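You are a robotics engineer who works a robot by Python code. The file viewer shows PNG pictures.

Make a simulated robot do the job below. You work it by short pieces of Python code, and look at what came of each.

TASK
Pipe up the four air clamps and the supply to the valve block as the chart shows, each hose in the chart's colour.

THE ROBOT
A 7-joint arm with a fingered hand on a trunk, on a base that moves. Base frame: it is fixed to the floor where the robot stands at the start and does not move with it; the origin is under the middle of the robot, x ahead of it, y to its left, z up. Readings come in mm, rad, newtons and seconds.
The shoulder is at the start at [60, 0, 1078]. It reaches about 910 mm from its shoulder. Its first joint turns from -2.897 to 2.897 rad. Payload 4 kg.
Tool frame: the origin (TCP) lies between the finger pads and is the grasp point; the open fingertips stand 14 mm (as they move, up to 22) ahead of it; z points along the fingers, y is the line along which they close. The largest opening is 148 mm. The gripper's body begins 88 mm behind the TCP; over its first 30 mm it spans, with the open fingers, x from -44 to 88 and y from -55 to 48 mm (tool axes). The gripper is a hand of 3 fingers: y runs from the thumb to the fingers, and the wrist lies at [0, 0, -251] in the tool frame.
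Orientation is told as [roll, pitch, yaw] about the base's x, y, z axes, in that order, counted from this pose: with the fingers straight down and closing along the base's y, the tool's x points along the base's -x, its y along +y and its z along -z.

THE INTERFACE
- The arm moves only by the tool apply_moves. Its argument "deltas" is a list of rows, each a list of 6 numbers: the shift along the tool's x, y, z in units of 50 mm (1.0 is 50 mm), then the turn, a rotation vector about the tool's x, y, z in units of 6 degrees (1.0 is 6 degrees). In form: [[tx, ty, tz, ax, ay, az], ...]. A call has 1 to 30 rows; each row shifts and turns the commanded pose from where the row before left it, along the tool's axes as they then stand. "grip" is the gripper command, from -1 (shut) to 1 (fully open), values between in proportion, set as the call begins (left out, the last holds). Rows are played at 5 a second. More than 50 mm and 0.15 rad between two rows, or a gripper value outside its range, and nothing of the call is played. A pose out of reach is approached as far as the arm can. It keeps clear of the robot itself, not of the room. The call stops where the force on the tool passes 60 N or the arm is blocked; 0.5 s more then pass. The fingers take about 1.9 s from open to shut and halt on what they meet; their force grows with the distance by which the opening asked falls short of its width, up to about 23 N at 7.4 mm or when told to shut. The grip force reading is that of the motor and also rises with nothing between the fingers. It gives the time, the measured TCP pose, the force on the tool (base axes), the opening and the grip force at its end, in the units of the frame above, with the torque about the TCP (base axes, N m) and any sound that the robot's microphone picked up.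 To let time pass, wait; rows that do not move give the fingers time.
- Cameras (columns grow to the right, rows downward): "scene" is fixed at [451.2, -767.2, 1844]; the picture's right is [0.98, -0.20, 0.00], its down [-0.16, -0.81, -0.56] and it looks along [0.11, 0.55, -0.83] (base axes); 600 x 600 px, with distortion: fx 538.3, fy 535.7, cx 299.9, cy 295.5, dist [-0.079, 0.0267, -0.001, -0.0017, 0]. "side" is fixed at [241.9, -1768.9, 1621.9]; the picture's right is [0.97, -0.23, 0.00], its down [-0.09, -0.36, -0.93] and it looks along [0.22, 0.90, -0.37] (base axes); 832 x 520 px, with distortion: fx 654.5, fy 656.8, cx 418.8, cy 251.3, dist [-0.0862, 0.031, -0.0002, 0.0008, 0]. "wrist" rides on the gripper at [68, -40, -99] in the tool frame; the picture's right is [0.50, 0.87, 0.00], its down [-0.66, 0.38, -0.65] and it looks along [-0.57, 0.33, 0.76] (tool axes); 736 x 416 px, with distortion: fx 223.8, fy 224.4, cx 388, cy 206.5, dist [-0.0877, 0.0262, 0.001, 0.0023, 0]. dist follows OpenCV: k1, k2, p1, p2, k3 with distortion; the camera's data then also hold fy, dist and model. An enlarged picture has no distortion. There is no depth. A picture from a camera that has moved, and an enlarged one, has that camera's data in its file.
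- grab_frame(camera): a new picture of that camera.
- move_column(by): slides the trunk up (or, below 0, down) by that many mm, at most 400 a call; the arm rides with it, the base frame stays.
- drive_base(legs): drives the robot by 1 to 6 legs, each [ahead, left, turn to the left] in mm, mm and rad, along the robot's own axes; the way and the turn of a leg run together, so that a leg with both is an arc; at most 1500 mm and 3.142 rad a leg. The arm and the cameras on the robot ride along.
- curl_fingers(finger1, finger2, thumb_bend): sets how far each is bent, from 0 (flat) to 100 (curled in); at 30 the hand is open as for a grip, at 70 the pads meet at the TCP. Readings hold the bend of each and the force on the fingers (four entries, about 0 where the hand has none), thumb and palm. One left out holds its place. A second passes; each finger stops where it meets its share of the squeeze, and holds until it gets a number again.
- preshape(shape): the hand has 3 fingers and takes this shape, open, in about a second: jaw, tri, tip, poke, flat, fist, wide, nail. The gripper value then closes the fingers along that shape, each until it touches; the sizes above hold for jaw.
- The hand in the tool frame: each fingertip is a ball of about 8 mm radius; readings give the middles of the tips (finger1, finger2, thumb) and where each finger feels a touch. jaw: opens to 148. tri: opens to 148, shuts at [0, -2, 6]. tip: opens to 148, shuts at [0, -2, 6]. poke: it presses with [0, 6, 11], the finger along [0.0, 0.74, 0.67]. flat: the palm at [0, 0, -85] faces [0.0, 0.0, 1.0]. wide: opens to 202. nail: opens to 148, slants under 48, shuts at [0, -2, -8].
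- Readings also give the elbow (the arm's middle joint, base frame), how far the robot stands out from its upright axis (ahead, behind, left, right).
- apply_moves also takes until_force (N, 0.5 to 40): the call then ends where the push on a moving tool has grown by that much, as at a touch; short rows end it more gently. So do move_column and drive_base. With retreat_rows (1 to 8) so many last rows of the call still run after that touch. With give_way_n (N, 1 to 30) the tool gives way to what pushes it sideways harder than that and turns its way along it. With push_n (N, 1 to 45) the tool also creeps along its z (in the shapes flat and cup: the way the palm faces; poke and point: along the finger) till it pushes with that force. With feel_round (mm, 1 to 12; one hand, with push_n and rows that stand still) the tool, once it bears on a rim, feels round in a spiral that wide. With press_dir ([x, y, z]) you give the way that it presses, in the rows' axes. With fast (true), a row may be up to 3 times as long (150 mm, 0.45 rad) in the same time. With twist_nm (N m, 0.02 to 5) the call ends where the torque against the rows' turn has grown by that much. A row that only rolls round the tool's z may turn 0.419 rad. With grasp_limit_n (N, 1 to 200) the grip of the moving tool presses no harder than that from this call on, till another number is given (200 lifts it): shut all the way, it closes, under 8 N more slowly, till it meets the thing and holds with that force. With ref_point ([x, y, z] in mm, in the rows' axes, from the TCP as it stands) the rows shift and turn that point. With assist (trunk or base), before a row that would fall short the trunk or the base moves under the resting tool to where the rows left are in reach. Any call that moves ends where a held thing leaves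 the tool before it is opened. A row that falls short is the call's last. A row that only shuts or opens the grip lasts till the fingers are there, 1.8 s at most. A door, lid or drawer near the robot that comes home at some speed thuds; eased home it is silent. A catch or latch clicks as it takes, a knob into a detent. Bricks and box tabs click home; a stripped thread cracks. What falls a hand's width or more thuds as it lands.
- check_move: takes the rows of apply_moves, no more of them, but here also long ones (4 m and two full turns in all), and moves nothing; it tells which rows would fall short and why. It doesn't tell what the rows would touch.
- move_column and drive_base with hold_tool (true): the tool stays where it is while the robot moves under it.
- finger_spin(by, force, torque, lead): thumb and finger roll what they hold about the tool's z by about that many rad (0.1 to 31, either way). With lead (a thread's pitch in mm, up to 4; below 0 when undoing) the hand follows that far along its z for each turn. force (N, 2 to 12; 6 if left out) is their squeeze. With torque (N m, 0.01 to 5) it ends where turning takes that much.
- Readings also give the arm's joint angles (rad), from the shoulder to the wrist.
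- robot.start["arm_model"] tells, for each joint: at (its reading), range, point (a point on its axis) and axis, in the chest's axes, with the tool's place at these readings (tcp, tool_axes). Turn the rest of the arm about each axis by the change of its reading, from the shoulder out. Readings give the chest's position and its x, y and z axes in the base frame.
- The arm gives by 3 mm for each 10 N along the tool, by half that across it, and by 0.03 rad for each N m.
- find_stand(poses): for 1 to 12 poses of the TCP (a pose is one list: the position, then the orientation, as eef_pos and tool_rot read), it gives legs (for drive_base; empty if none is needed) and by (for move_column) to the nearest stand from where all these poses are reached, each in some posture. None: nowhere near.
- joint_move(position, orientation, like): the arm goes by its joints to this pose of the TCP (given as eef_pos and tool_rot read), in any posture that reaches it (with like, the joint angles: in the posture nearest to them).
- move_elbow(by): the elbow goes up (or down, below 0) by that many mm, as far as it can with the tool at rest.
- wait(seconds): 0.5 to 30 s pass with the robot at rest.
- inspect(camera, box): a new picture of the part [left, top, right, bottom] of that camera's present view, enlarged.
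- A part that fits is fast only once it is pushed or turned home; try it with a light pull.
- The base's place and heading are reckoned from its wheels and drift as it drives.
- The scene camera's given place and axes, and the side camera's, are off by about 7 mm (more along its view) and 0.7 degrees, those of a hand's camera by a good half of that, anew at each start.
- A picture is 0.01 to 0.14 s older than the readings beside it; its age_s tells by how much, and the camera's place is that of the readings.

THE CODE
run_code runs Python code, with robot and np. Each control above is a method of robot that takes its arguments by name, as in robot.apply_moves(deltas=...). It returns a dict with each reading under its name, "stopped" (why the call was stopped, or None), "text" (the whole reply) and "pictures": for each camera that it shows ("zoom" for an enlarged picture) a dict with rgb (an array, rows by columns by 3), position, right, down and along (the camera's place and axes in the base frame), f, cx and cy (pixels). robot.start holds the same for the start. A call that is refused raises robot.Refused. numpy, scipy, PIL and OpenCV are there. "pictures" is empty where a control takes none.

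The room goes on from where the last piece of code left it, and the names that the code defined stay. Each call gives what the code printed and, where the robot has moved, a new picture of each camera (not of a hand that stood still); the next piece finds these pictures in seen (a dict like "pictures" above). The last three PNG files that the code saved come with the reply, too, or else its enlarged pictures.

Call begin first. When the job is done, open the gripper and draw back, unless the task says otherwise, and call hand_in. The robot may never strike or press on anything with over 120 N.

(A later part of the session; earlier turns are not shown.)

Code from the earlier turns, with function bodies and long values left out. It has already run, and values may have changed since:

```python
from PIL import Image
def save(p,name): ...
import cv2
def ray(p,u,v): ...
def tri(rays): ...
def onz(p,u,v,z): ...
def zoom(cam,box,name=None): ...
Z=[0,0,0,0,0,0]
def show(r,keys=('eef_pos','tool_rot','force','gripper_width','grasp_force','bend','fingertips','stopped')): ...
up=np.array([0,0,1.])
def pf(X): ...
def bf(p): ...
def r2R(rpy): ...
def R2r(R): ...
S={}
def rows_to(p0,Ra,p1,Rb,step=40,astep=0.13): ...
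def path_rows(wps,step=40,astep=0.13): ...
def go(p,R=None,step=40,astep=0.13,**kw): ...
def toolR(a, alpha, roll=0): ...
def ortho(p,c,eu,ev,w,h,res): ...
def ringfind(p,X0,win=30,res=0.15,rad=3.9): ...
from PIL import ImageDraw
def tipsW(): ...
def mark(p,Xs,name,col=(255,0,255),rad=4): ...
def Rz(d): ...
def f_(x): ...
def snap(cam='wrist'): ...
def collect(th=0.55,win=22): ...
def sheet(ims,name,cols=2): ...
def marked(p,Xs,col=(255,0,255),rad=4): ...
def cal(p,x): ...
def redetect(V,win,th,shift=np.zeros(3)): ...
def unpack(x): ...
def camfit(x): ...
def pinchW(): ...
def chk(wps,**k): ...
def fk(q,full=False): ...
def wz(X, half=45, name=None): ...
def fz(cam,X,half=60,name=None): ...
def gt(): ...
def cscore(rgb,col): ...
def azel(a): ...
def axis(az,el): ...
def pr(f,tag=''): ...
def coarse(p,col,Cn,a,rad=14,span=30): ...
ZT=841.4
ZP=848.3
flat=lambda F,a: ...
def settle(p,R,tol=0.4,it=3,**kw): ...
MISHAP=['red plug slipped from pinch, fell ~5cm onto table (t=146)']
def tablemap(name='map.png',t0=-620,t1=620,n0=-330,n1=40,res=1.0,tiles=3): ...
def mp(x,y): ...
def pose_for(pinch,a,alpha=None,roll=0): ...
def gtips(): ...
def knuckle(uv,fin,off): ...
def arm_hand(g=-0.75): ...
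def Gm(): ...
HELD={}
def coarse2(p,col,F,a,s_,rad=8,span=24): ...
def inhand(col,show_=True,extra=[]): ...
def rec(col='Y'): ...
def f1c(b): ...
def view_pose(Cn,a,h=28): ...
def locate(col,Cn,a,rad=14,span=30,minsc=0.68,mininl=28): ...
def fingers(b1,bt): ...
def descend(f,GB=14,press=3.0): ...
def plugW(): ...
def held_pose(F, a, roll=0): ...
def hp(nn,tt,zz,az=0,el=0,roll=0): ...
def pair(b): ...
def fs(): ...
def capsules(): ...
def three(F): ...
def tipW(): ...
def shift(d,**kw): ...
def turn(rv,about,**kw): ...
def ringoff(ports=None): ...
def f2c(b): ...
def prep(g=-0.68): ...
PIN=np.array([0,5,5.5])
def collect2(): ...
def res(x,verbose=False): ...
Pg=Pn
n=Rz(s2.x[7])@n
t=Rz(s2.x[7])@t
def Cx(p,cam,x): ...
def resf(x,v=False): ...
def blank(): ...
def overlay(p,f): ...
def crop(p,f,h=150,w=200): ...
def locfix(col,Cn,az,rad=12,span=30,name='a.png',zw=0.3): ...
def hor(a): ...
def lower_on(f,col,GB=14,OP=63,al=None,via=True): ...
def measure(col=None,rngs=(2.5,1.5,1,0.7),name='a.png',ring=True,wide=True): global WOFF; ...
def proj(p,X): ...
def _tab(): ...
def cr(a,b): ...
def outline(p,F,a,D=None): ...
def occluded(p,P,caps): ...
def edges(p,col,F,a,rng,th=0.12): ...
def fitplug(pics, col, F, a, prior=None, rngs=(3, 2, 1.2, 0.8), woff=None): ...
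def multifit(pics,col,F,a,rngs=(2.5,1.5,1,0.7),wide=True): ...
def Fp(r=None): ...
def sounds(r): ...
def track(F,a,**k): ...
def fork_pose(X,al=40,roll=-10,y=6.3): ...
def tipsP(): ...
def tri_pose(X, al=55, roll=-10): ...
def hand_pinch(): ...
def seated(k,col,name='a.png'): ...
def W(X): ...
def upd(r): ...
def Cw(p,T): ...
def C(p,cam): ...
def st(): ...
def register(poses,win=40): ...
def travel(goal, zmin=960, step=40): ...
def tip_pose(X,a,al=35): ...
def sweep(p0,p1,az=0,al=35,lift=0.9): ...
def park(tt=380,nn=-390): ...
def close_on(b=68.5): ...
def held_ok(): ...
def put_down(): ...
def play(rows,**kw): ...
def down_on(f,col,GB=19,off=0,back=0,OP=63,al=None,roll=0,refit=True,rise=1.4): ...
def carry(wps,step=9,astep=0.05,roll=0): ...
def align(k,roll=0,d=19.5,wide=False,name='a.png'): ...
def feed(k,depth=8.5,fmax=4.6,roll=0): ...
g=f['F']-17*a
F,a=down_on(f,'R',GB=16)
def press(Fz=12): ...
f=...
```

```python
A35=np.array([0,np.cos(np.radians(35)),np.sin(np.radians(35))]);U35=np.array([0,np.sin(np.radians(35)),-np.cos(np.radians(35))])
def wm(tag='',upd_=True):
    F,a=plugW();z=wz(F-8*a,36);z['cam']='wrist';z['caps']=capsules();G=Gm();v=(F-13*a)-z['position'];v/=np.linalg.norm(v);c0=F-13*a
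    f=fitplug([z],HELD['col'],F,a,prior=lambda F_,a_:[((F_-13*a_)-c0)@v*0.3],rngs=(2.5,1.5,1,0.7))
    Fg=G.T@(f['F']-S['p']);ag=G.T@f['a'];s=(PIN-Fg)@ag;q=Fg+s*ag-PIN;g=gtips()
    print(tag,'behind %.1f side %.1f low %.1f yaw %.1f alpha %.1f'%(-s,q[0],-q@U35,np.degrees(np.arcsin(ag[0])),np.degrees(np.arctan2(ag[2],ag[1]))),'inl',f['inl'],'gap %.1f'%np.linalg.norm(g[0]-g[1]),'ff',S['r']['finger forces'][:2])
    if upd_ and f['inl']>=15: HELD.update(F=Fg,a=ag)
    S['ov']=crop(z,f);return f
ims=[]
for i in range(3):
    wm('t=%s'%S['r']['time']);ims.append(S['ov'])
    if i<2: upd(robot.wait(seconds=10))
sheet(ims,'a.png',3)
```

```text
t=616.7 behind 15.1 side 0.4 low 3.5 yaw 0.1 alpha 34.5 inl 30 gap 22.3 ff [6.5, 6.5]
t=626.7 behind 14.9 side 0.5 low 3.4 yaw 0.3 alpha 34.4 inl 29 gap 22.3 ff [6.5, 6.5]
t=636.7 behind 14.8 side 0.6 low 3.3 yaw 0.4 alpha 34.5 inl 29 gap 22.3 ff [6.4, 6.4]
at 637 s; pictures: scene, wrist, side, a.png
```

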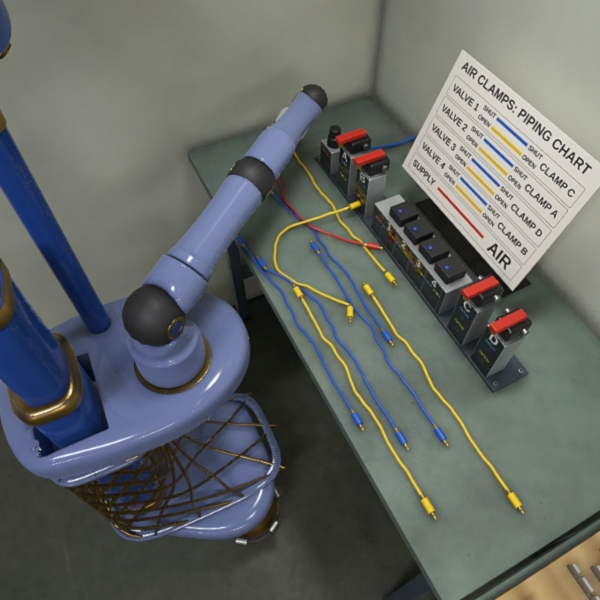

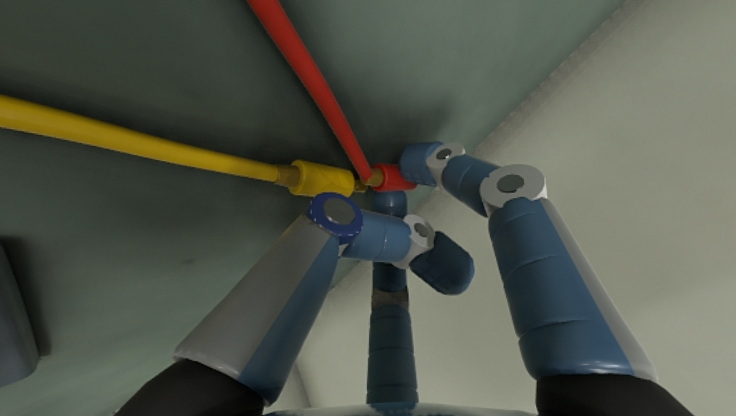

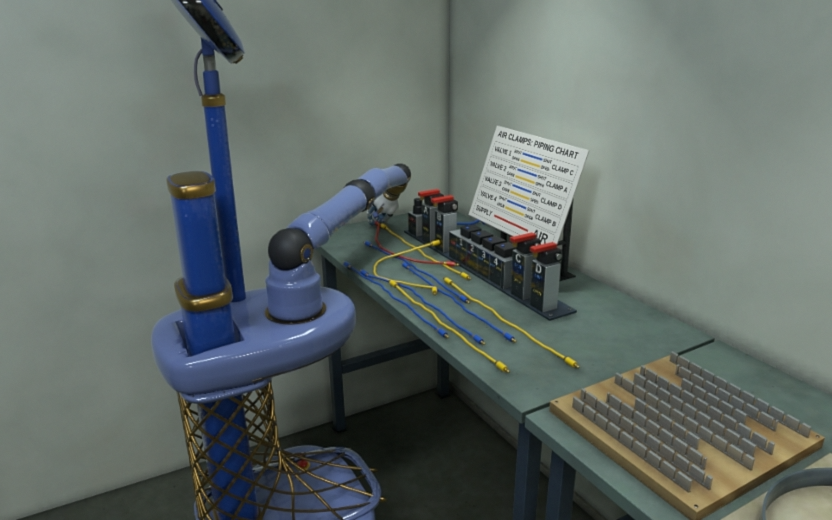

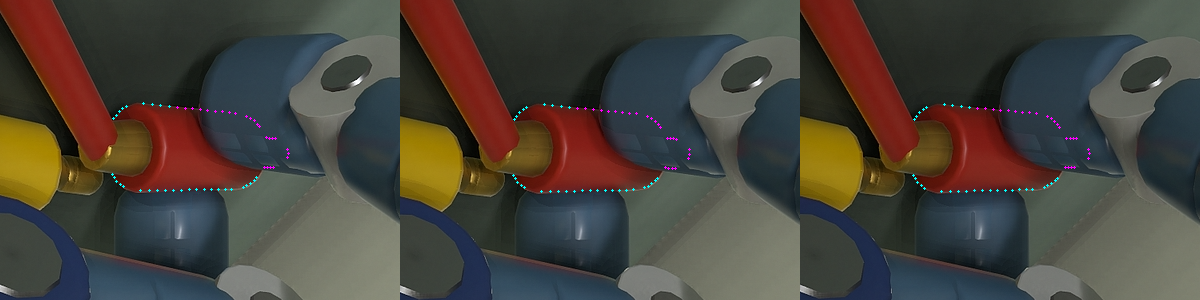

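```python
shift(up*3)
r=go(S['p']-45*n+8*t,step=8);wm('moved')
put_down();go(S['p']+up*50-t*40-n*40);park()
upd(robot.move_column(by=-220,hold_tool=True));st()
f=locfix('R',mp(521,64),-42,zw=0.05);tablemap()
```

```text
moved behind 15.2 side 1.4 low 4.3 yaw 6.9 alpha 29.3 inl 19 gap 22.3 ff [6.3, 6.4]
pf [-390.8  373.1 1081.5] F [0.1 0.5 0. ] q [-0.78  0.05  0.52  1.07 -0.19  1.71  0.42] elb [-533.   52. 1144.] bend [63.0, 63.0, 100.0] t 649.9 
fix 0.82 F [-16.9  83.5 847.9] az/el [-38.7  -4.3] [70, 70] 134 0.08
at 650 s; pictures: scene, wrist, side, a.png, map.png
```

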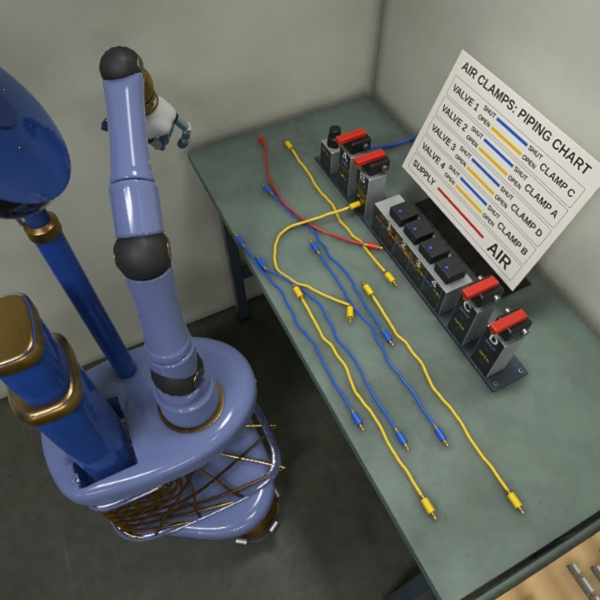

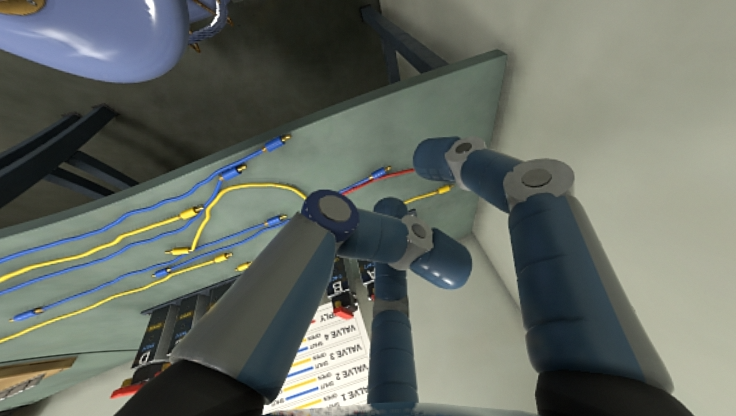

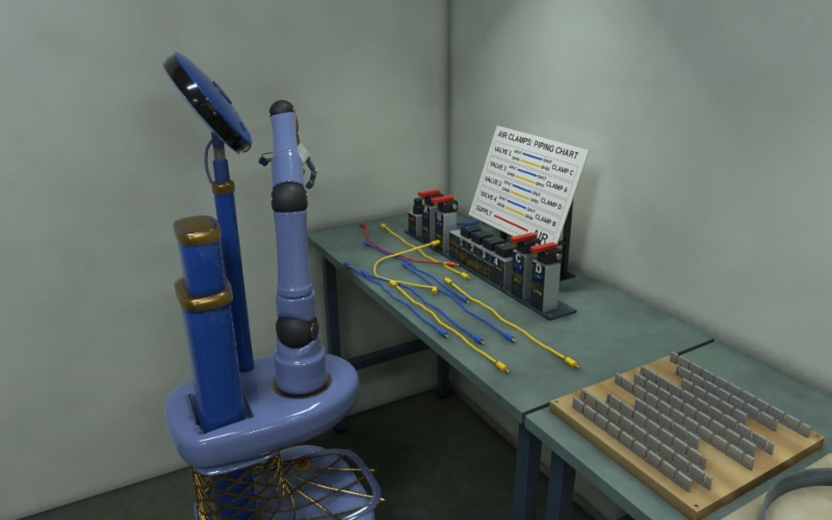

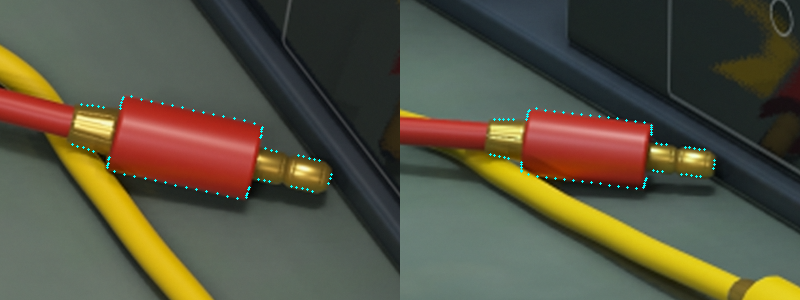

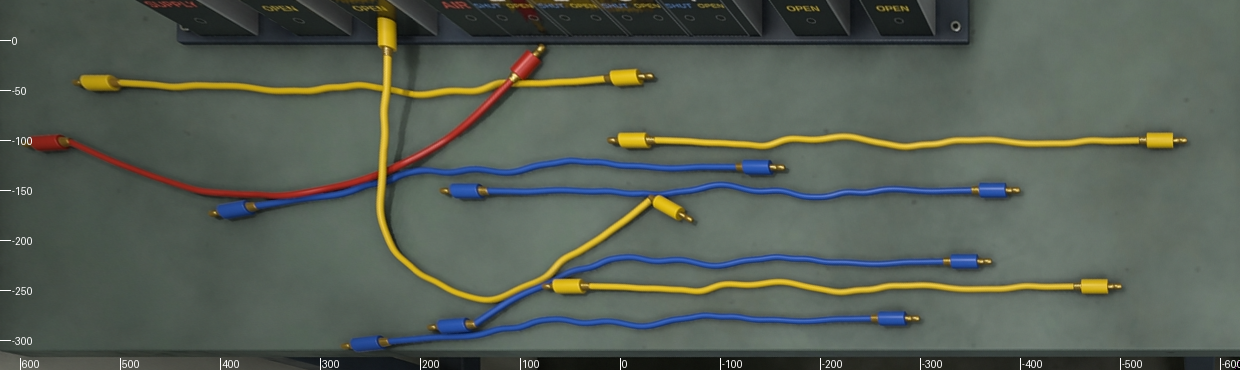

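```python
c0=f['F']-13*f['a'];a=axis(np.radians(-12),0);f0=f
F,a=down_on(dict(F=c0+13*a,a=a),'R',GB=14,OP=62,refit=False)
ok=close_on()
G=Gm();a1=axis(np.radians(-20),0);HELD.update(F=G.T@(c0+13*a1-S['p']),a=G.T@a1)
if ok:
    shift(up*7,step=3);f=measure(ring=False);wm()
```

```text
down [[-18.4, 110.7, 849.3], [-26.5, 71.7, 850.1]] [-0.2 -0.4  2.1] stopped in row 10: t
bend [64.0, 67.0] ff [9.8, 8.0] tips [[-21.6, 104.6, 853.0], [-30.5, 79.9, 852.0]] F [ 0.4 -0.5  4.3]
bend [66.0, 66.0] ff [9.8, 12.1] tips [[-22.9, 102.4, 850.1], [-29.0, 77.8, 850.2]] F [-0.3  0.4  5.5]
G tips [[12.1, 6.6, 7.3], [-13.2, 6.0, 6.8], [-0.1, 28.5, -39.7]] ff [9.8, 12.1] 0.0 touch [[8.4, 4.0, 7.8], [-9.8, 7.0, 11.6], None]
held F [-16.   88.  852.5] az/el [-11.3  -2.2] [32, 37, 30] 96 0.08
   tip [ -2.3  85.2 852. ] yaw/alpha [ 0.6 36.9] pinch behind 12.0 side -2.3 above 2.4 woff [0. 0. 0.]
 behind 12.7 side -1.1 low 1.6 yaw 1.4 alpha 37.2 inl 29 gap 25.5 ff [7.4, 7.3]
at 668 s; pictures: scene, wrist, side, a.png
```

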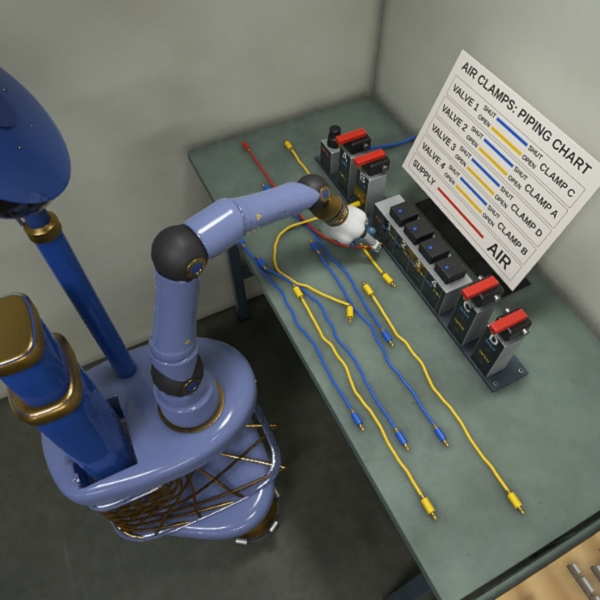

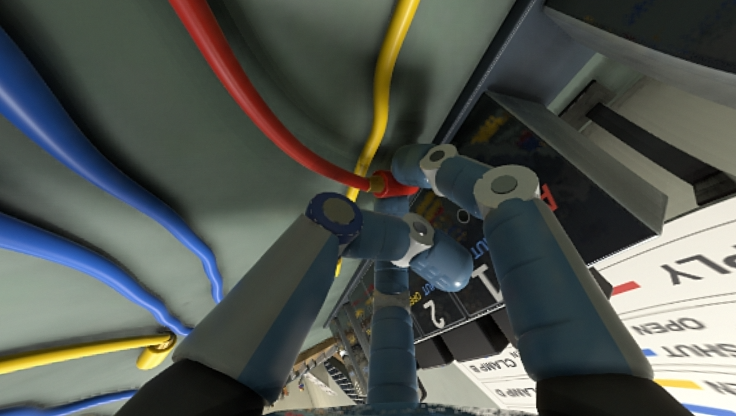

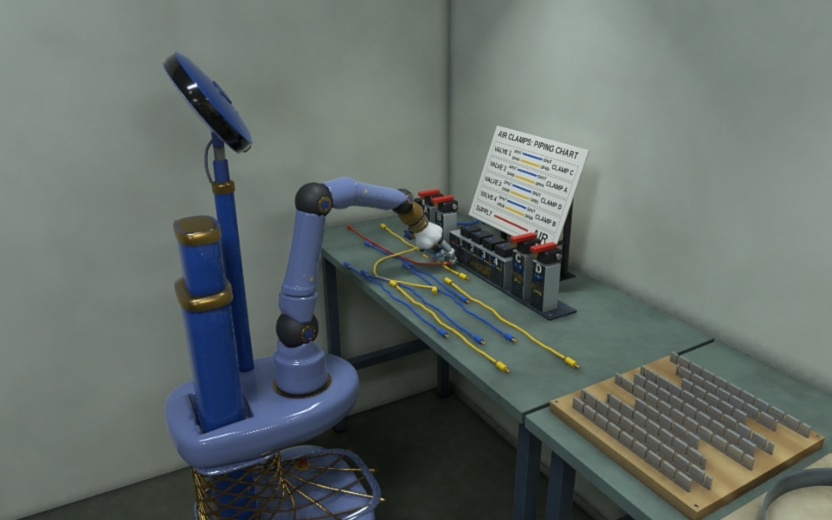

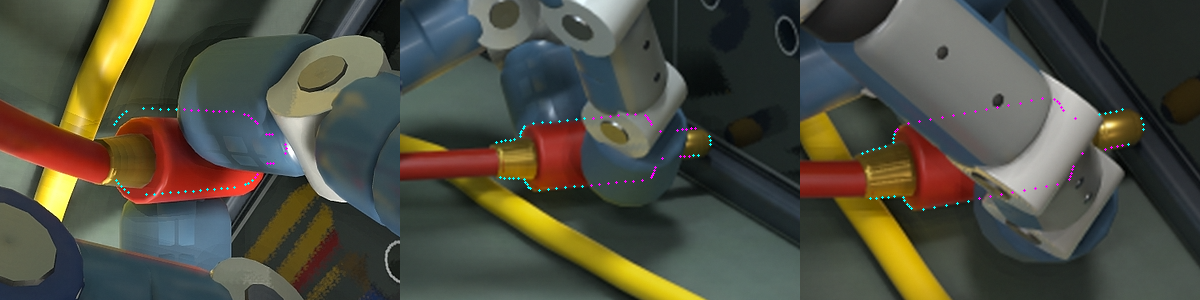

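```python
carry([(-30,92,856,-12)]);wm()
carry([(-30,108,872,-10)]);wm()
carry([(-27,120,884,-4)]);wm()
P=hp(-19.5,120.3,884,-3);go(*P,step=5);settle(*P,tol=0.5,it=2);upd(robot.wait(seconds=0.5));f=measure(wide=False);print(pf(tipW())-pf(Pg['AIR']));wm(upd_=False)
```

```text
(-30, 92, 856, -12) F [-0.2  0.1 -0.1] ff [7.4, 7.5] gap 24.3
 behind 12.3 side -1.0 low 2.1 yaw 7.5 alpha 38.2 inl 33 gap 24.3 ff [7.4, 7.5]
(-30, 108, 872, -10) F [-0.3 -0.   0.7] ff [7.1, 7.2] gap 24.3
 behind 12.2 side -1.2 low 1.7 yaw 10.7 alpha 37.6 inl 30 gap 24.3 ff [7.1, 7.2]
(-27, 120, 884, -4) F [ 0.6  0.1 -0.6] ff [7.1, 7.2] gap 24.3
 behind 11.8 side -0.7 low 1.7 yaw 12.9 alpha 37.0 inl 32 gap 24.3 ff [7.1, 7.2]
held F [-18.  119.9 881. ] az/el [-3.5 -0.1] [32, 37, 29] 94 0.08
   tip [ -4.  119.  880.9] yaw/alpha [12.1 37. ] pinch behind 11.3 side 0.6 above 3.6 woff [-0.2  1.4 -1.1]
[-3.98472838 -1.14272177 -2.98840089]
 behind 11.8 side -1.5 low 2.8 yaw 13.3 alpha 36.5 inl 30 gap 24.3 ff [7.1, 7.1]
at 674 s; pictures: scene, wrist, side, a.png
```

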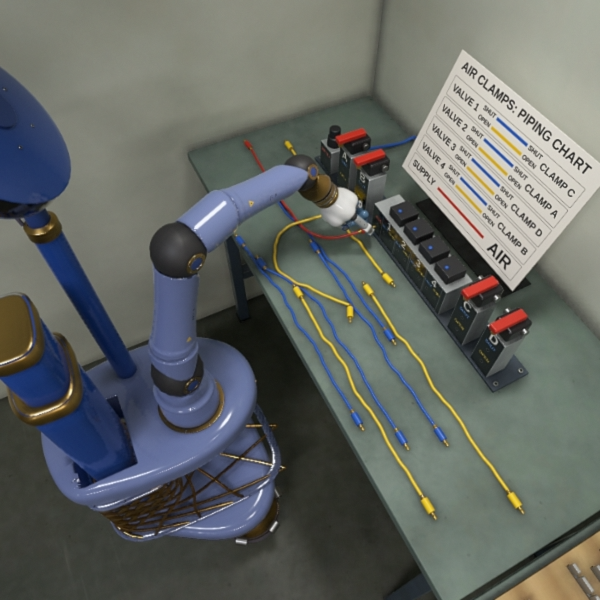

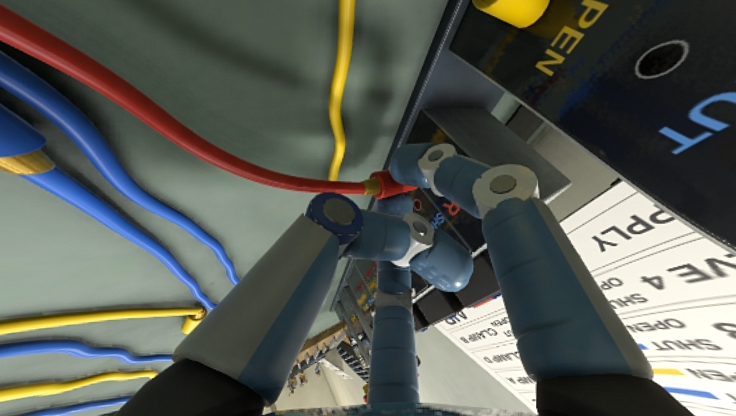

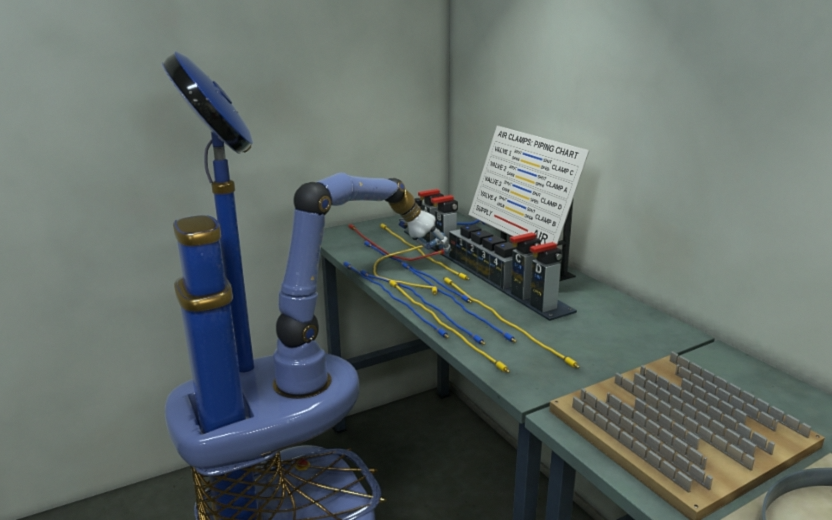

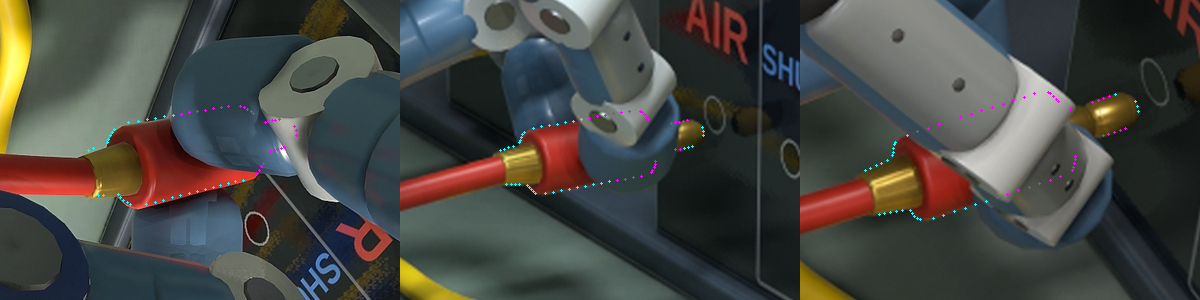

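```python
def tiperr(k): f=HELD['f'];return pf(f['F']+14*f['a'])-pf(Pg[k])
def servo(k,stand=3.0,tol=0.45,it=3):
    for i in range(it):
        e=tiperr(k)
        if np.hypot(e[1],e[2])<tol and abs(e[0]+stand)<1.5: break
        shift(-(e[0]+stand)*n-e[1]*t-e[2]*up,step=3,tail=[Z,Z]);f=measure(wide=False);print('   err',tiperr(k).round(1))
        if f['inl']<40 or min(S['r']['finger forces'][:2])<3: raise RuntimeError('lost')
    return tiperr(k)
servo('AIR')
```

```text
held F [-17.7 120.3 883.8] az/el [-3.4 -0.1] [33, 38, 32] 98 0.08
   tip [ -3.7 119.4 883.7] yaw/alpha [12.3 36.8] pinch behind 12.6 side 0.3 above 4.3 woff [-0.1  0.4 -0.4]
   err [-3.7 -0.7 -0.2]
held F [-16.  120.9 884.3] az/el [-3.4 -0.1] [32, 37, 31] 100 0.07
   tip [ -2.  120.1 884.3] yaw/alpha [12.3 36.9] pinch behind 12.2 side -0.8 above 3.7 woff [-0.1 -0.1 -0.5]
   err [-2.  -0.   0.4]
at 676 s; pictures: scene, wrist, side, a.png
```

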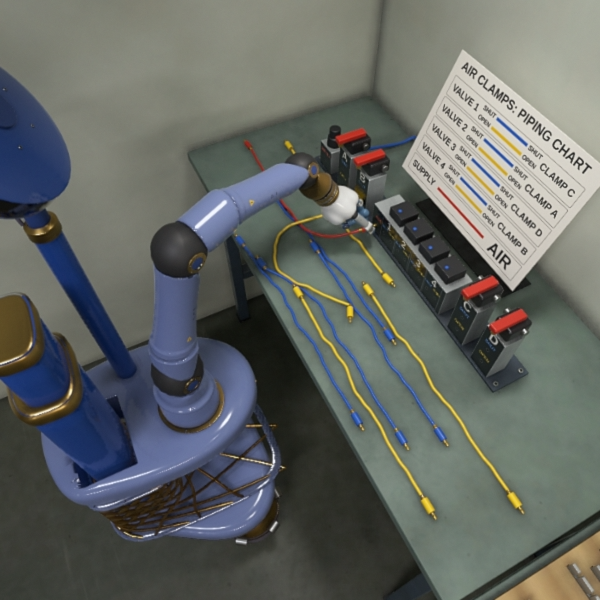

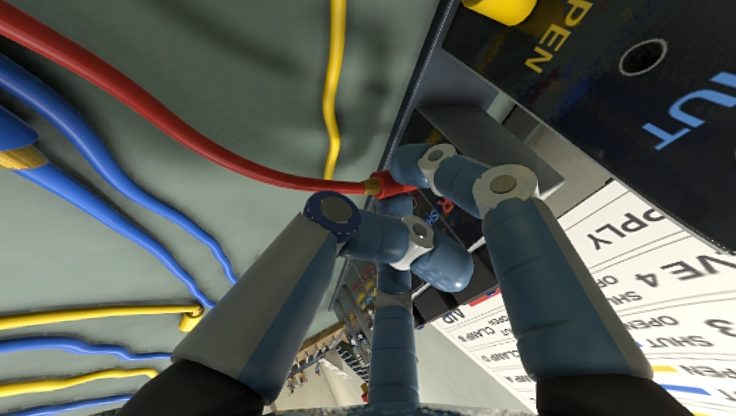

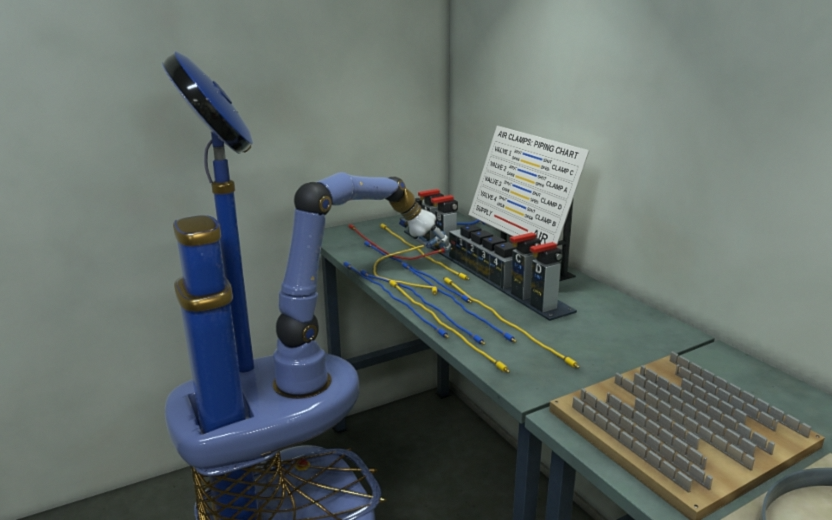

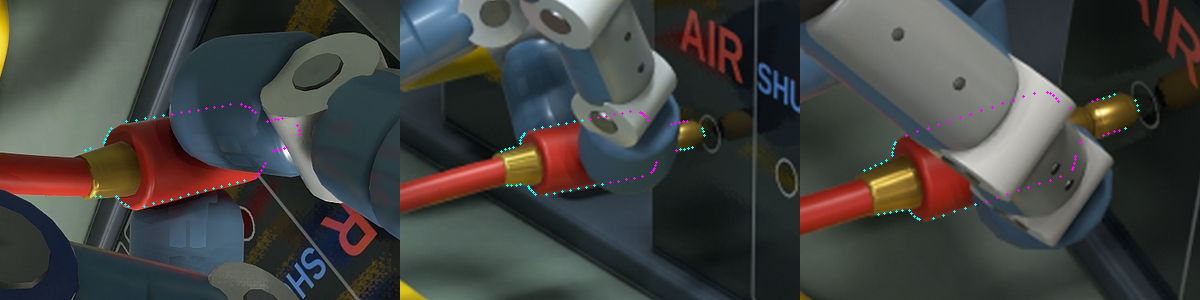

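```python
def rel(d,nz=3,**kw):
    return upd(robot.apply_moves(deltas=path_rows([(S['p']+d,None)],step=kw.pop('step',5))+[Z]*nz,**kw))
def feed(k,depth=8.0,fmax=4.5,stp=1.25):
    upd(robot.wait(seconds=1.0));F0=Fp();x=tiperr(k)[0];lat=np.zeros(2)
    for i in range(16):
        rel(n*stp+lat[0]*t+lat[1]*up);x+=stp;Fv=Fp()-F0;ff=S['r']['finger forces'][:2]
        print('  x %.1f'%x,'F',Fv.round(1),'ff',ff)
        if min(ff)<3: raise RuntimeError('lost')
        if x+0.35*Fv[0]>=depth or -Fv[0]>fmax: break
        lat=np.clip(Fv[1:]*0.2,-0.5,0.5)*(np.abs(Fv[1:])>0.7)
    return x,Fv
x,Fv=feed('AIR');f=measure(wide=False);print(tiperr('AIR').round(1))
```

```text
x -0.8 F [-0.1  0.  -0.1] ff [7.1, 7.1]
  x 0.5 F [-0.1  0.1 -0.1] ff [7.2, 7.1]
  x 1.7 F [-0.1  0.1 -0.4] ff [7.2, 7.2]
  x 3.0 F [0.7 0.2 0.1] ff [0.0, 0.1]
Traceback (most recent call last):
  File "code98", line 12, in <module>
    x,Fv=feed('AIR');f=measure(wide=False);print(tiperr('AIR').round(1))
         ~~~~^^^^^^^
  File "code98", line 8, in feed
    if min(ff)<3: raise RuntimeError('lost')
                  ^^^^^^^^^^^^^^^^^^^^^^^^^^
RuntimeError: lost
at 681 s; pictures: scene, wrist, side
```

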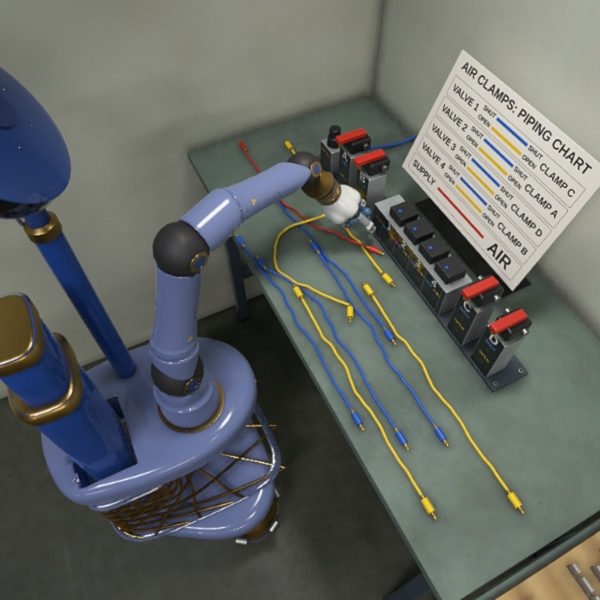

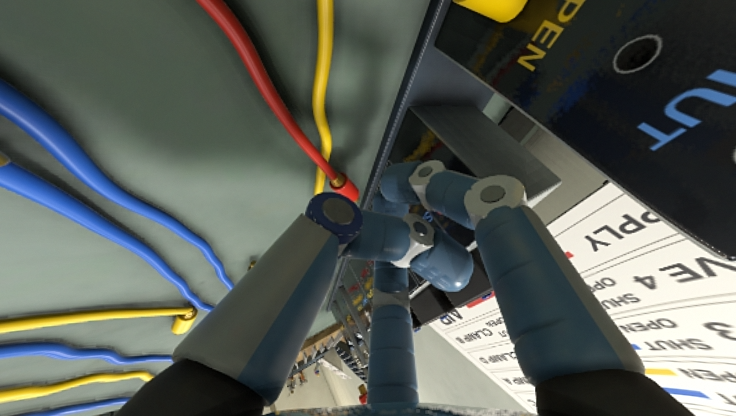

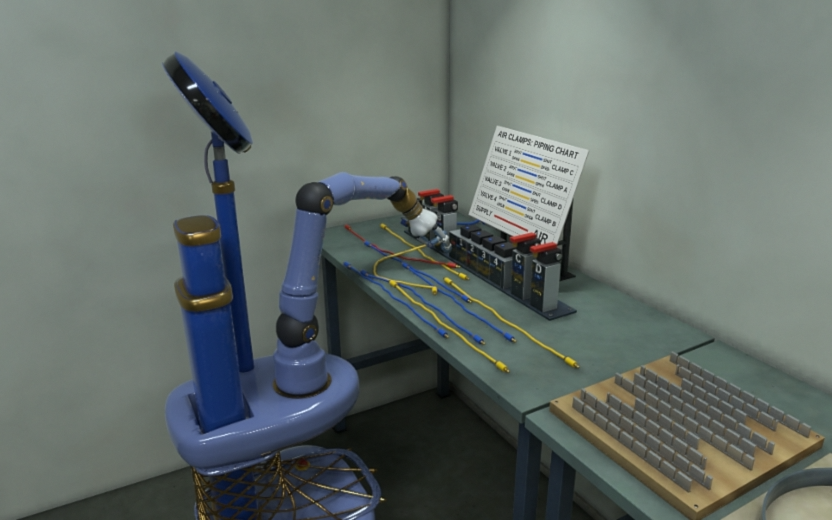

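```python
MISHAP.append('red plug slipped again at the AIR port, fell 3.5 cm (t=680)')
S['holding']=False
shift(-n*30+up*20,step=15);pair(62);park()
f=locfix('R',bf([-33,78,850]),-55,rad=20,zw=0.02)
z1=fz('scene',bf([-10,-330,848]),45);z2=fz('side',bf([-10,-330,848]),45)
ims=[]
for z in (z1,z2):
    im=Image.fromarray(z['rgb']);d=ImageDraw.Draw(im)
    for h,c in ((0,(255,0,0)),(8,(0,255,0)),(12,(0,255,255))):
        for tt in (-345,-330,-310):
            u,v=proj(z,bf([-4,tt,ZT+h]))[0];d.ellipse([u-1.5,v-1.5,u+1.5,v+1.5],fill=c)
    ims.append(np.array(im))
sheet(ims,'b.png');tablemap(t0=-100,t1=300,n0=-200,n1=40,res=0.5,tiles=1)
```

```text
fix 0.80 F [-21.6  68.5 848. ] az/el [-54.8  -2.8] [73, 71] 135 0.07
at 687 s; pictures: scene, wrist, side, a.png, b.png, map.png
```

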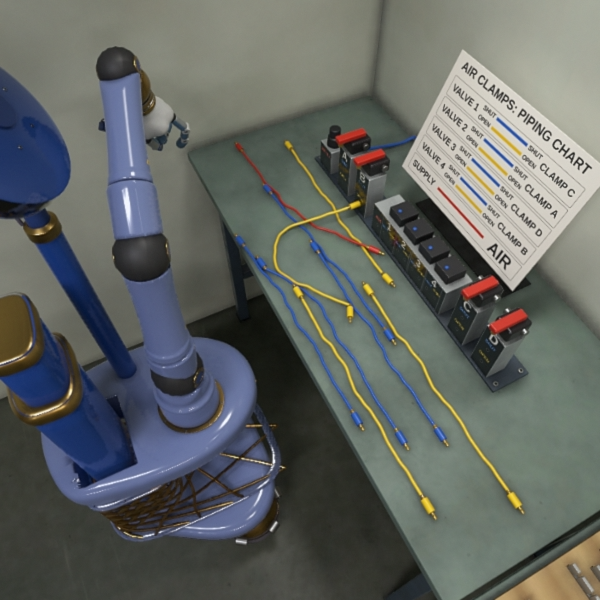

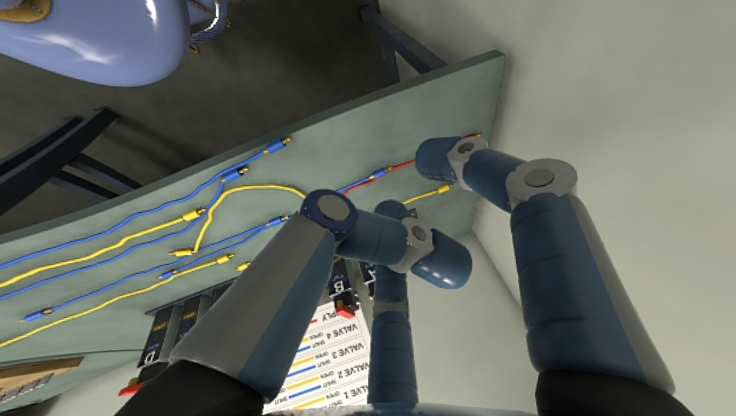

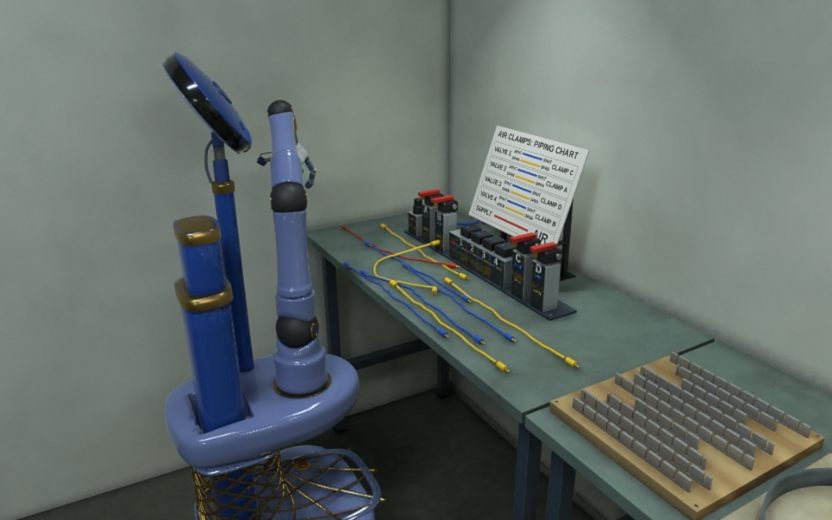

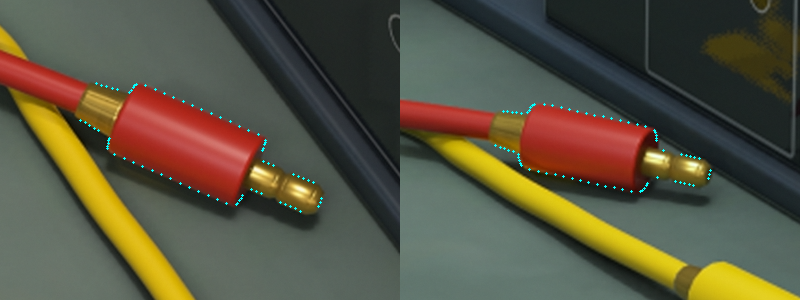

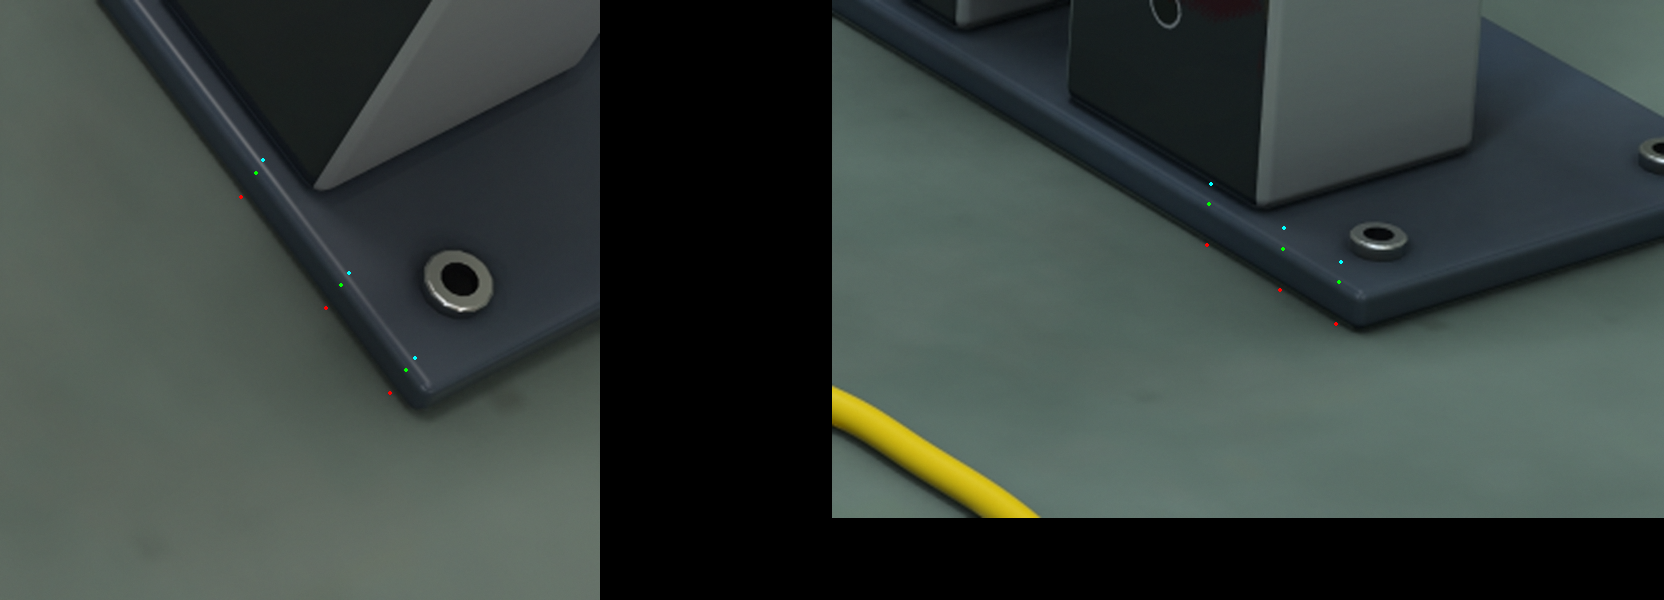

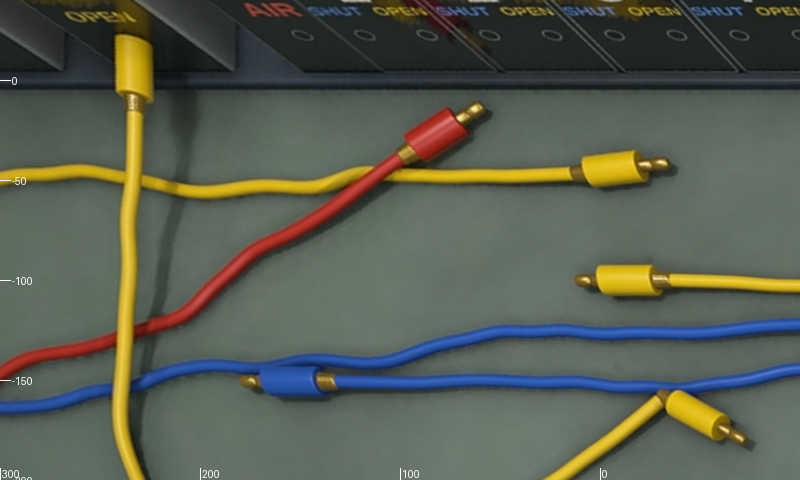

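```python
c0=f['F']-13*f['a'];a=axis(np.radians(-22),0)
F,a=down_on(dict(F=c0+13*a,a=a),'R',GB=13,OP=62,refit=False)
ok=close_on()
G=Gm();a1=axis(np.radians(-26),0);HELD.update(F=G.T@(c0+13*a1-S['p']),a=G.T@a1)
if ok:
    shift(up*10,step=3);f=measure(ring=False);wm()
```

```text
down [[-17.3, 93.9, 850.8], [-31.9, 57.7, 850.6]] [0.1 0.1 1.7] stopped in row 9: th
bend [64.0, 65.0] ff [6.4, 5.7] tips [[-18.6, 89.5, 850.6], [-29.6, 64.9, 851.1]] F [-0.   0.1  4. ]
bend [66.0, 66.0] ff [7.7, 4.5] tips [[-22.1, 89.0, 849.6], [-33.4, 65.3, 848.4]] F [-0.   0.9  3.8]
G tips [[12.6, 7.0, 7.6], [-13.6, 5.0, 7.6], [-0.4, 27.8, -37.7]] ff [7.7, 4.5] 0.1 touch [[10.8, 3.8, 10.8], [-7.9, 7.5, 9.3], None]
held F [-20.9  72.3 854.8] az/el [-34.7  -1.6] [36, 42, 24] 92 0.1
   tip [ -9.4  64.3 854.4] yaw/alpha [-12.7  36.8] pinch behind 8.6 side -0.5 above 2.8 woff [0. 0. 0.]
 behind 10.6 side 0.9 low 2.9 yaw -11.8 alpha 35.4 inl 35 gap 24.9 ff [4.1, 4.1]
at 702 s; pictures: scene, wrist, side, a.png
```

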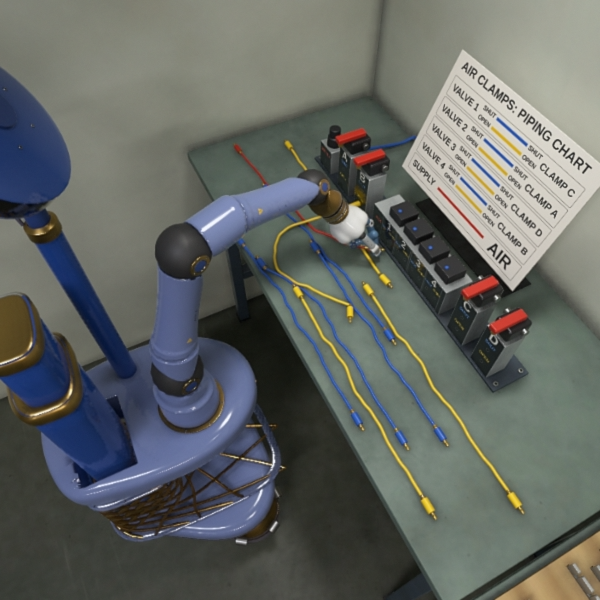

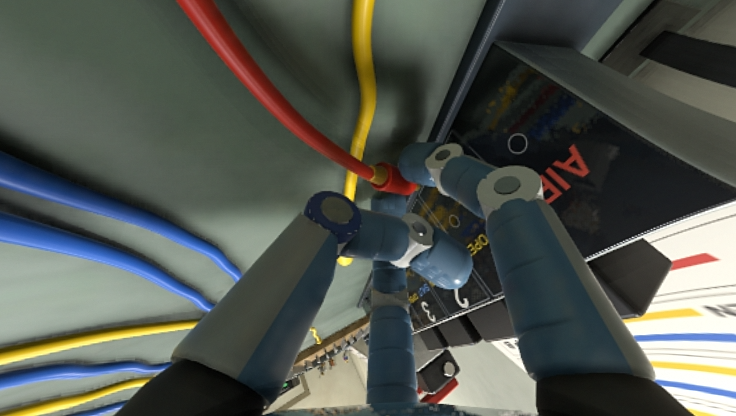

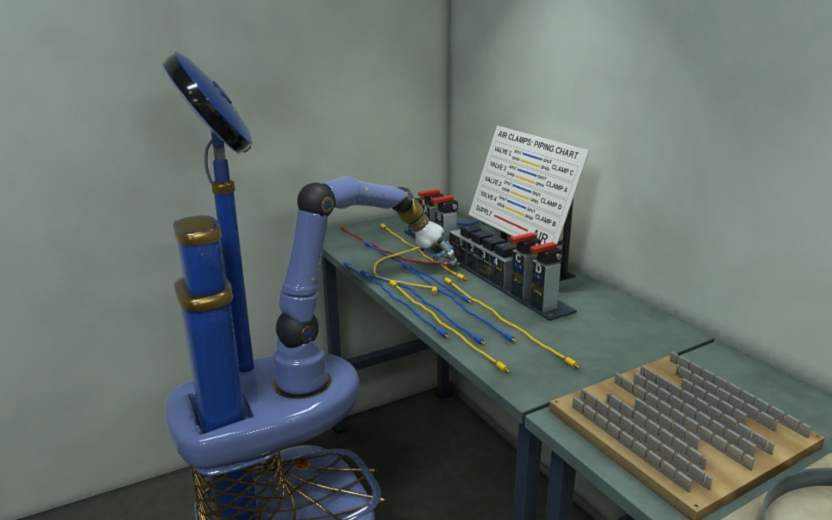

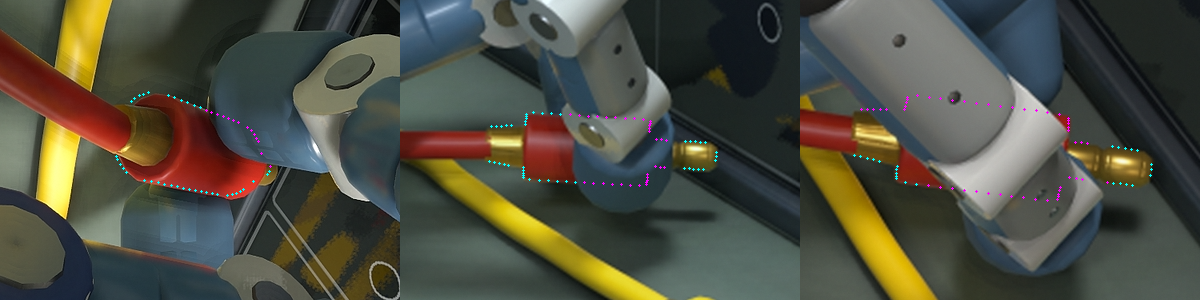

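```python
carry([(-24,85,856,-22),(-20,100,856,-8)],step=5,astep=0.04);f=measure(ring=False,wide=True)
tp=pf(f['F']+14*f['a']);rel(n*(-1.2-tp[0])+up*(854.5-tp[2]),step=2);f=measure(ring=False,wide=False);wm(upd_=False)
```

```text
(-24, 85, 856, -22) F [-0.4 -0.8 -0.4] ff [4.1, 4.1] gap 24.9
(-20, 100, 856, -8) F [ 0.3  1.  -0.9] ff [4.1, 4.1] gap 24.9
held F [-17.5 101.7 856.8] az/el [-6.8  0.6] [39, 38, 18] 88 0.08
   tip [ -3.6 100.1 857. ] yaw/alpha [-10.5  34.9] pinch behind 9.5 side -0.4 above 2.3 woff [0. 0. 0.]
held F [-16.4 101.  854.4] az/el [-8.9  0.2] [22, 38, 17] 61 0.11
   tip [ -2.6  98.8 854.5] yaw/alpha [-12.6  35.4] pinch behind 9.5 side 0.2 above 2.5 woff [0. 0. 0.]
 behind 13.5 side -0.1 low 1.1 yaw -15.2 alpha 41.5 inl 21 gap 24.9 ff [4.0, 4.2]
at 707 s; pictures: scene, wrist, side, a.png
```

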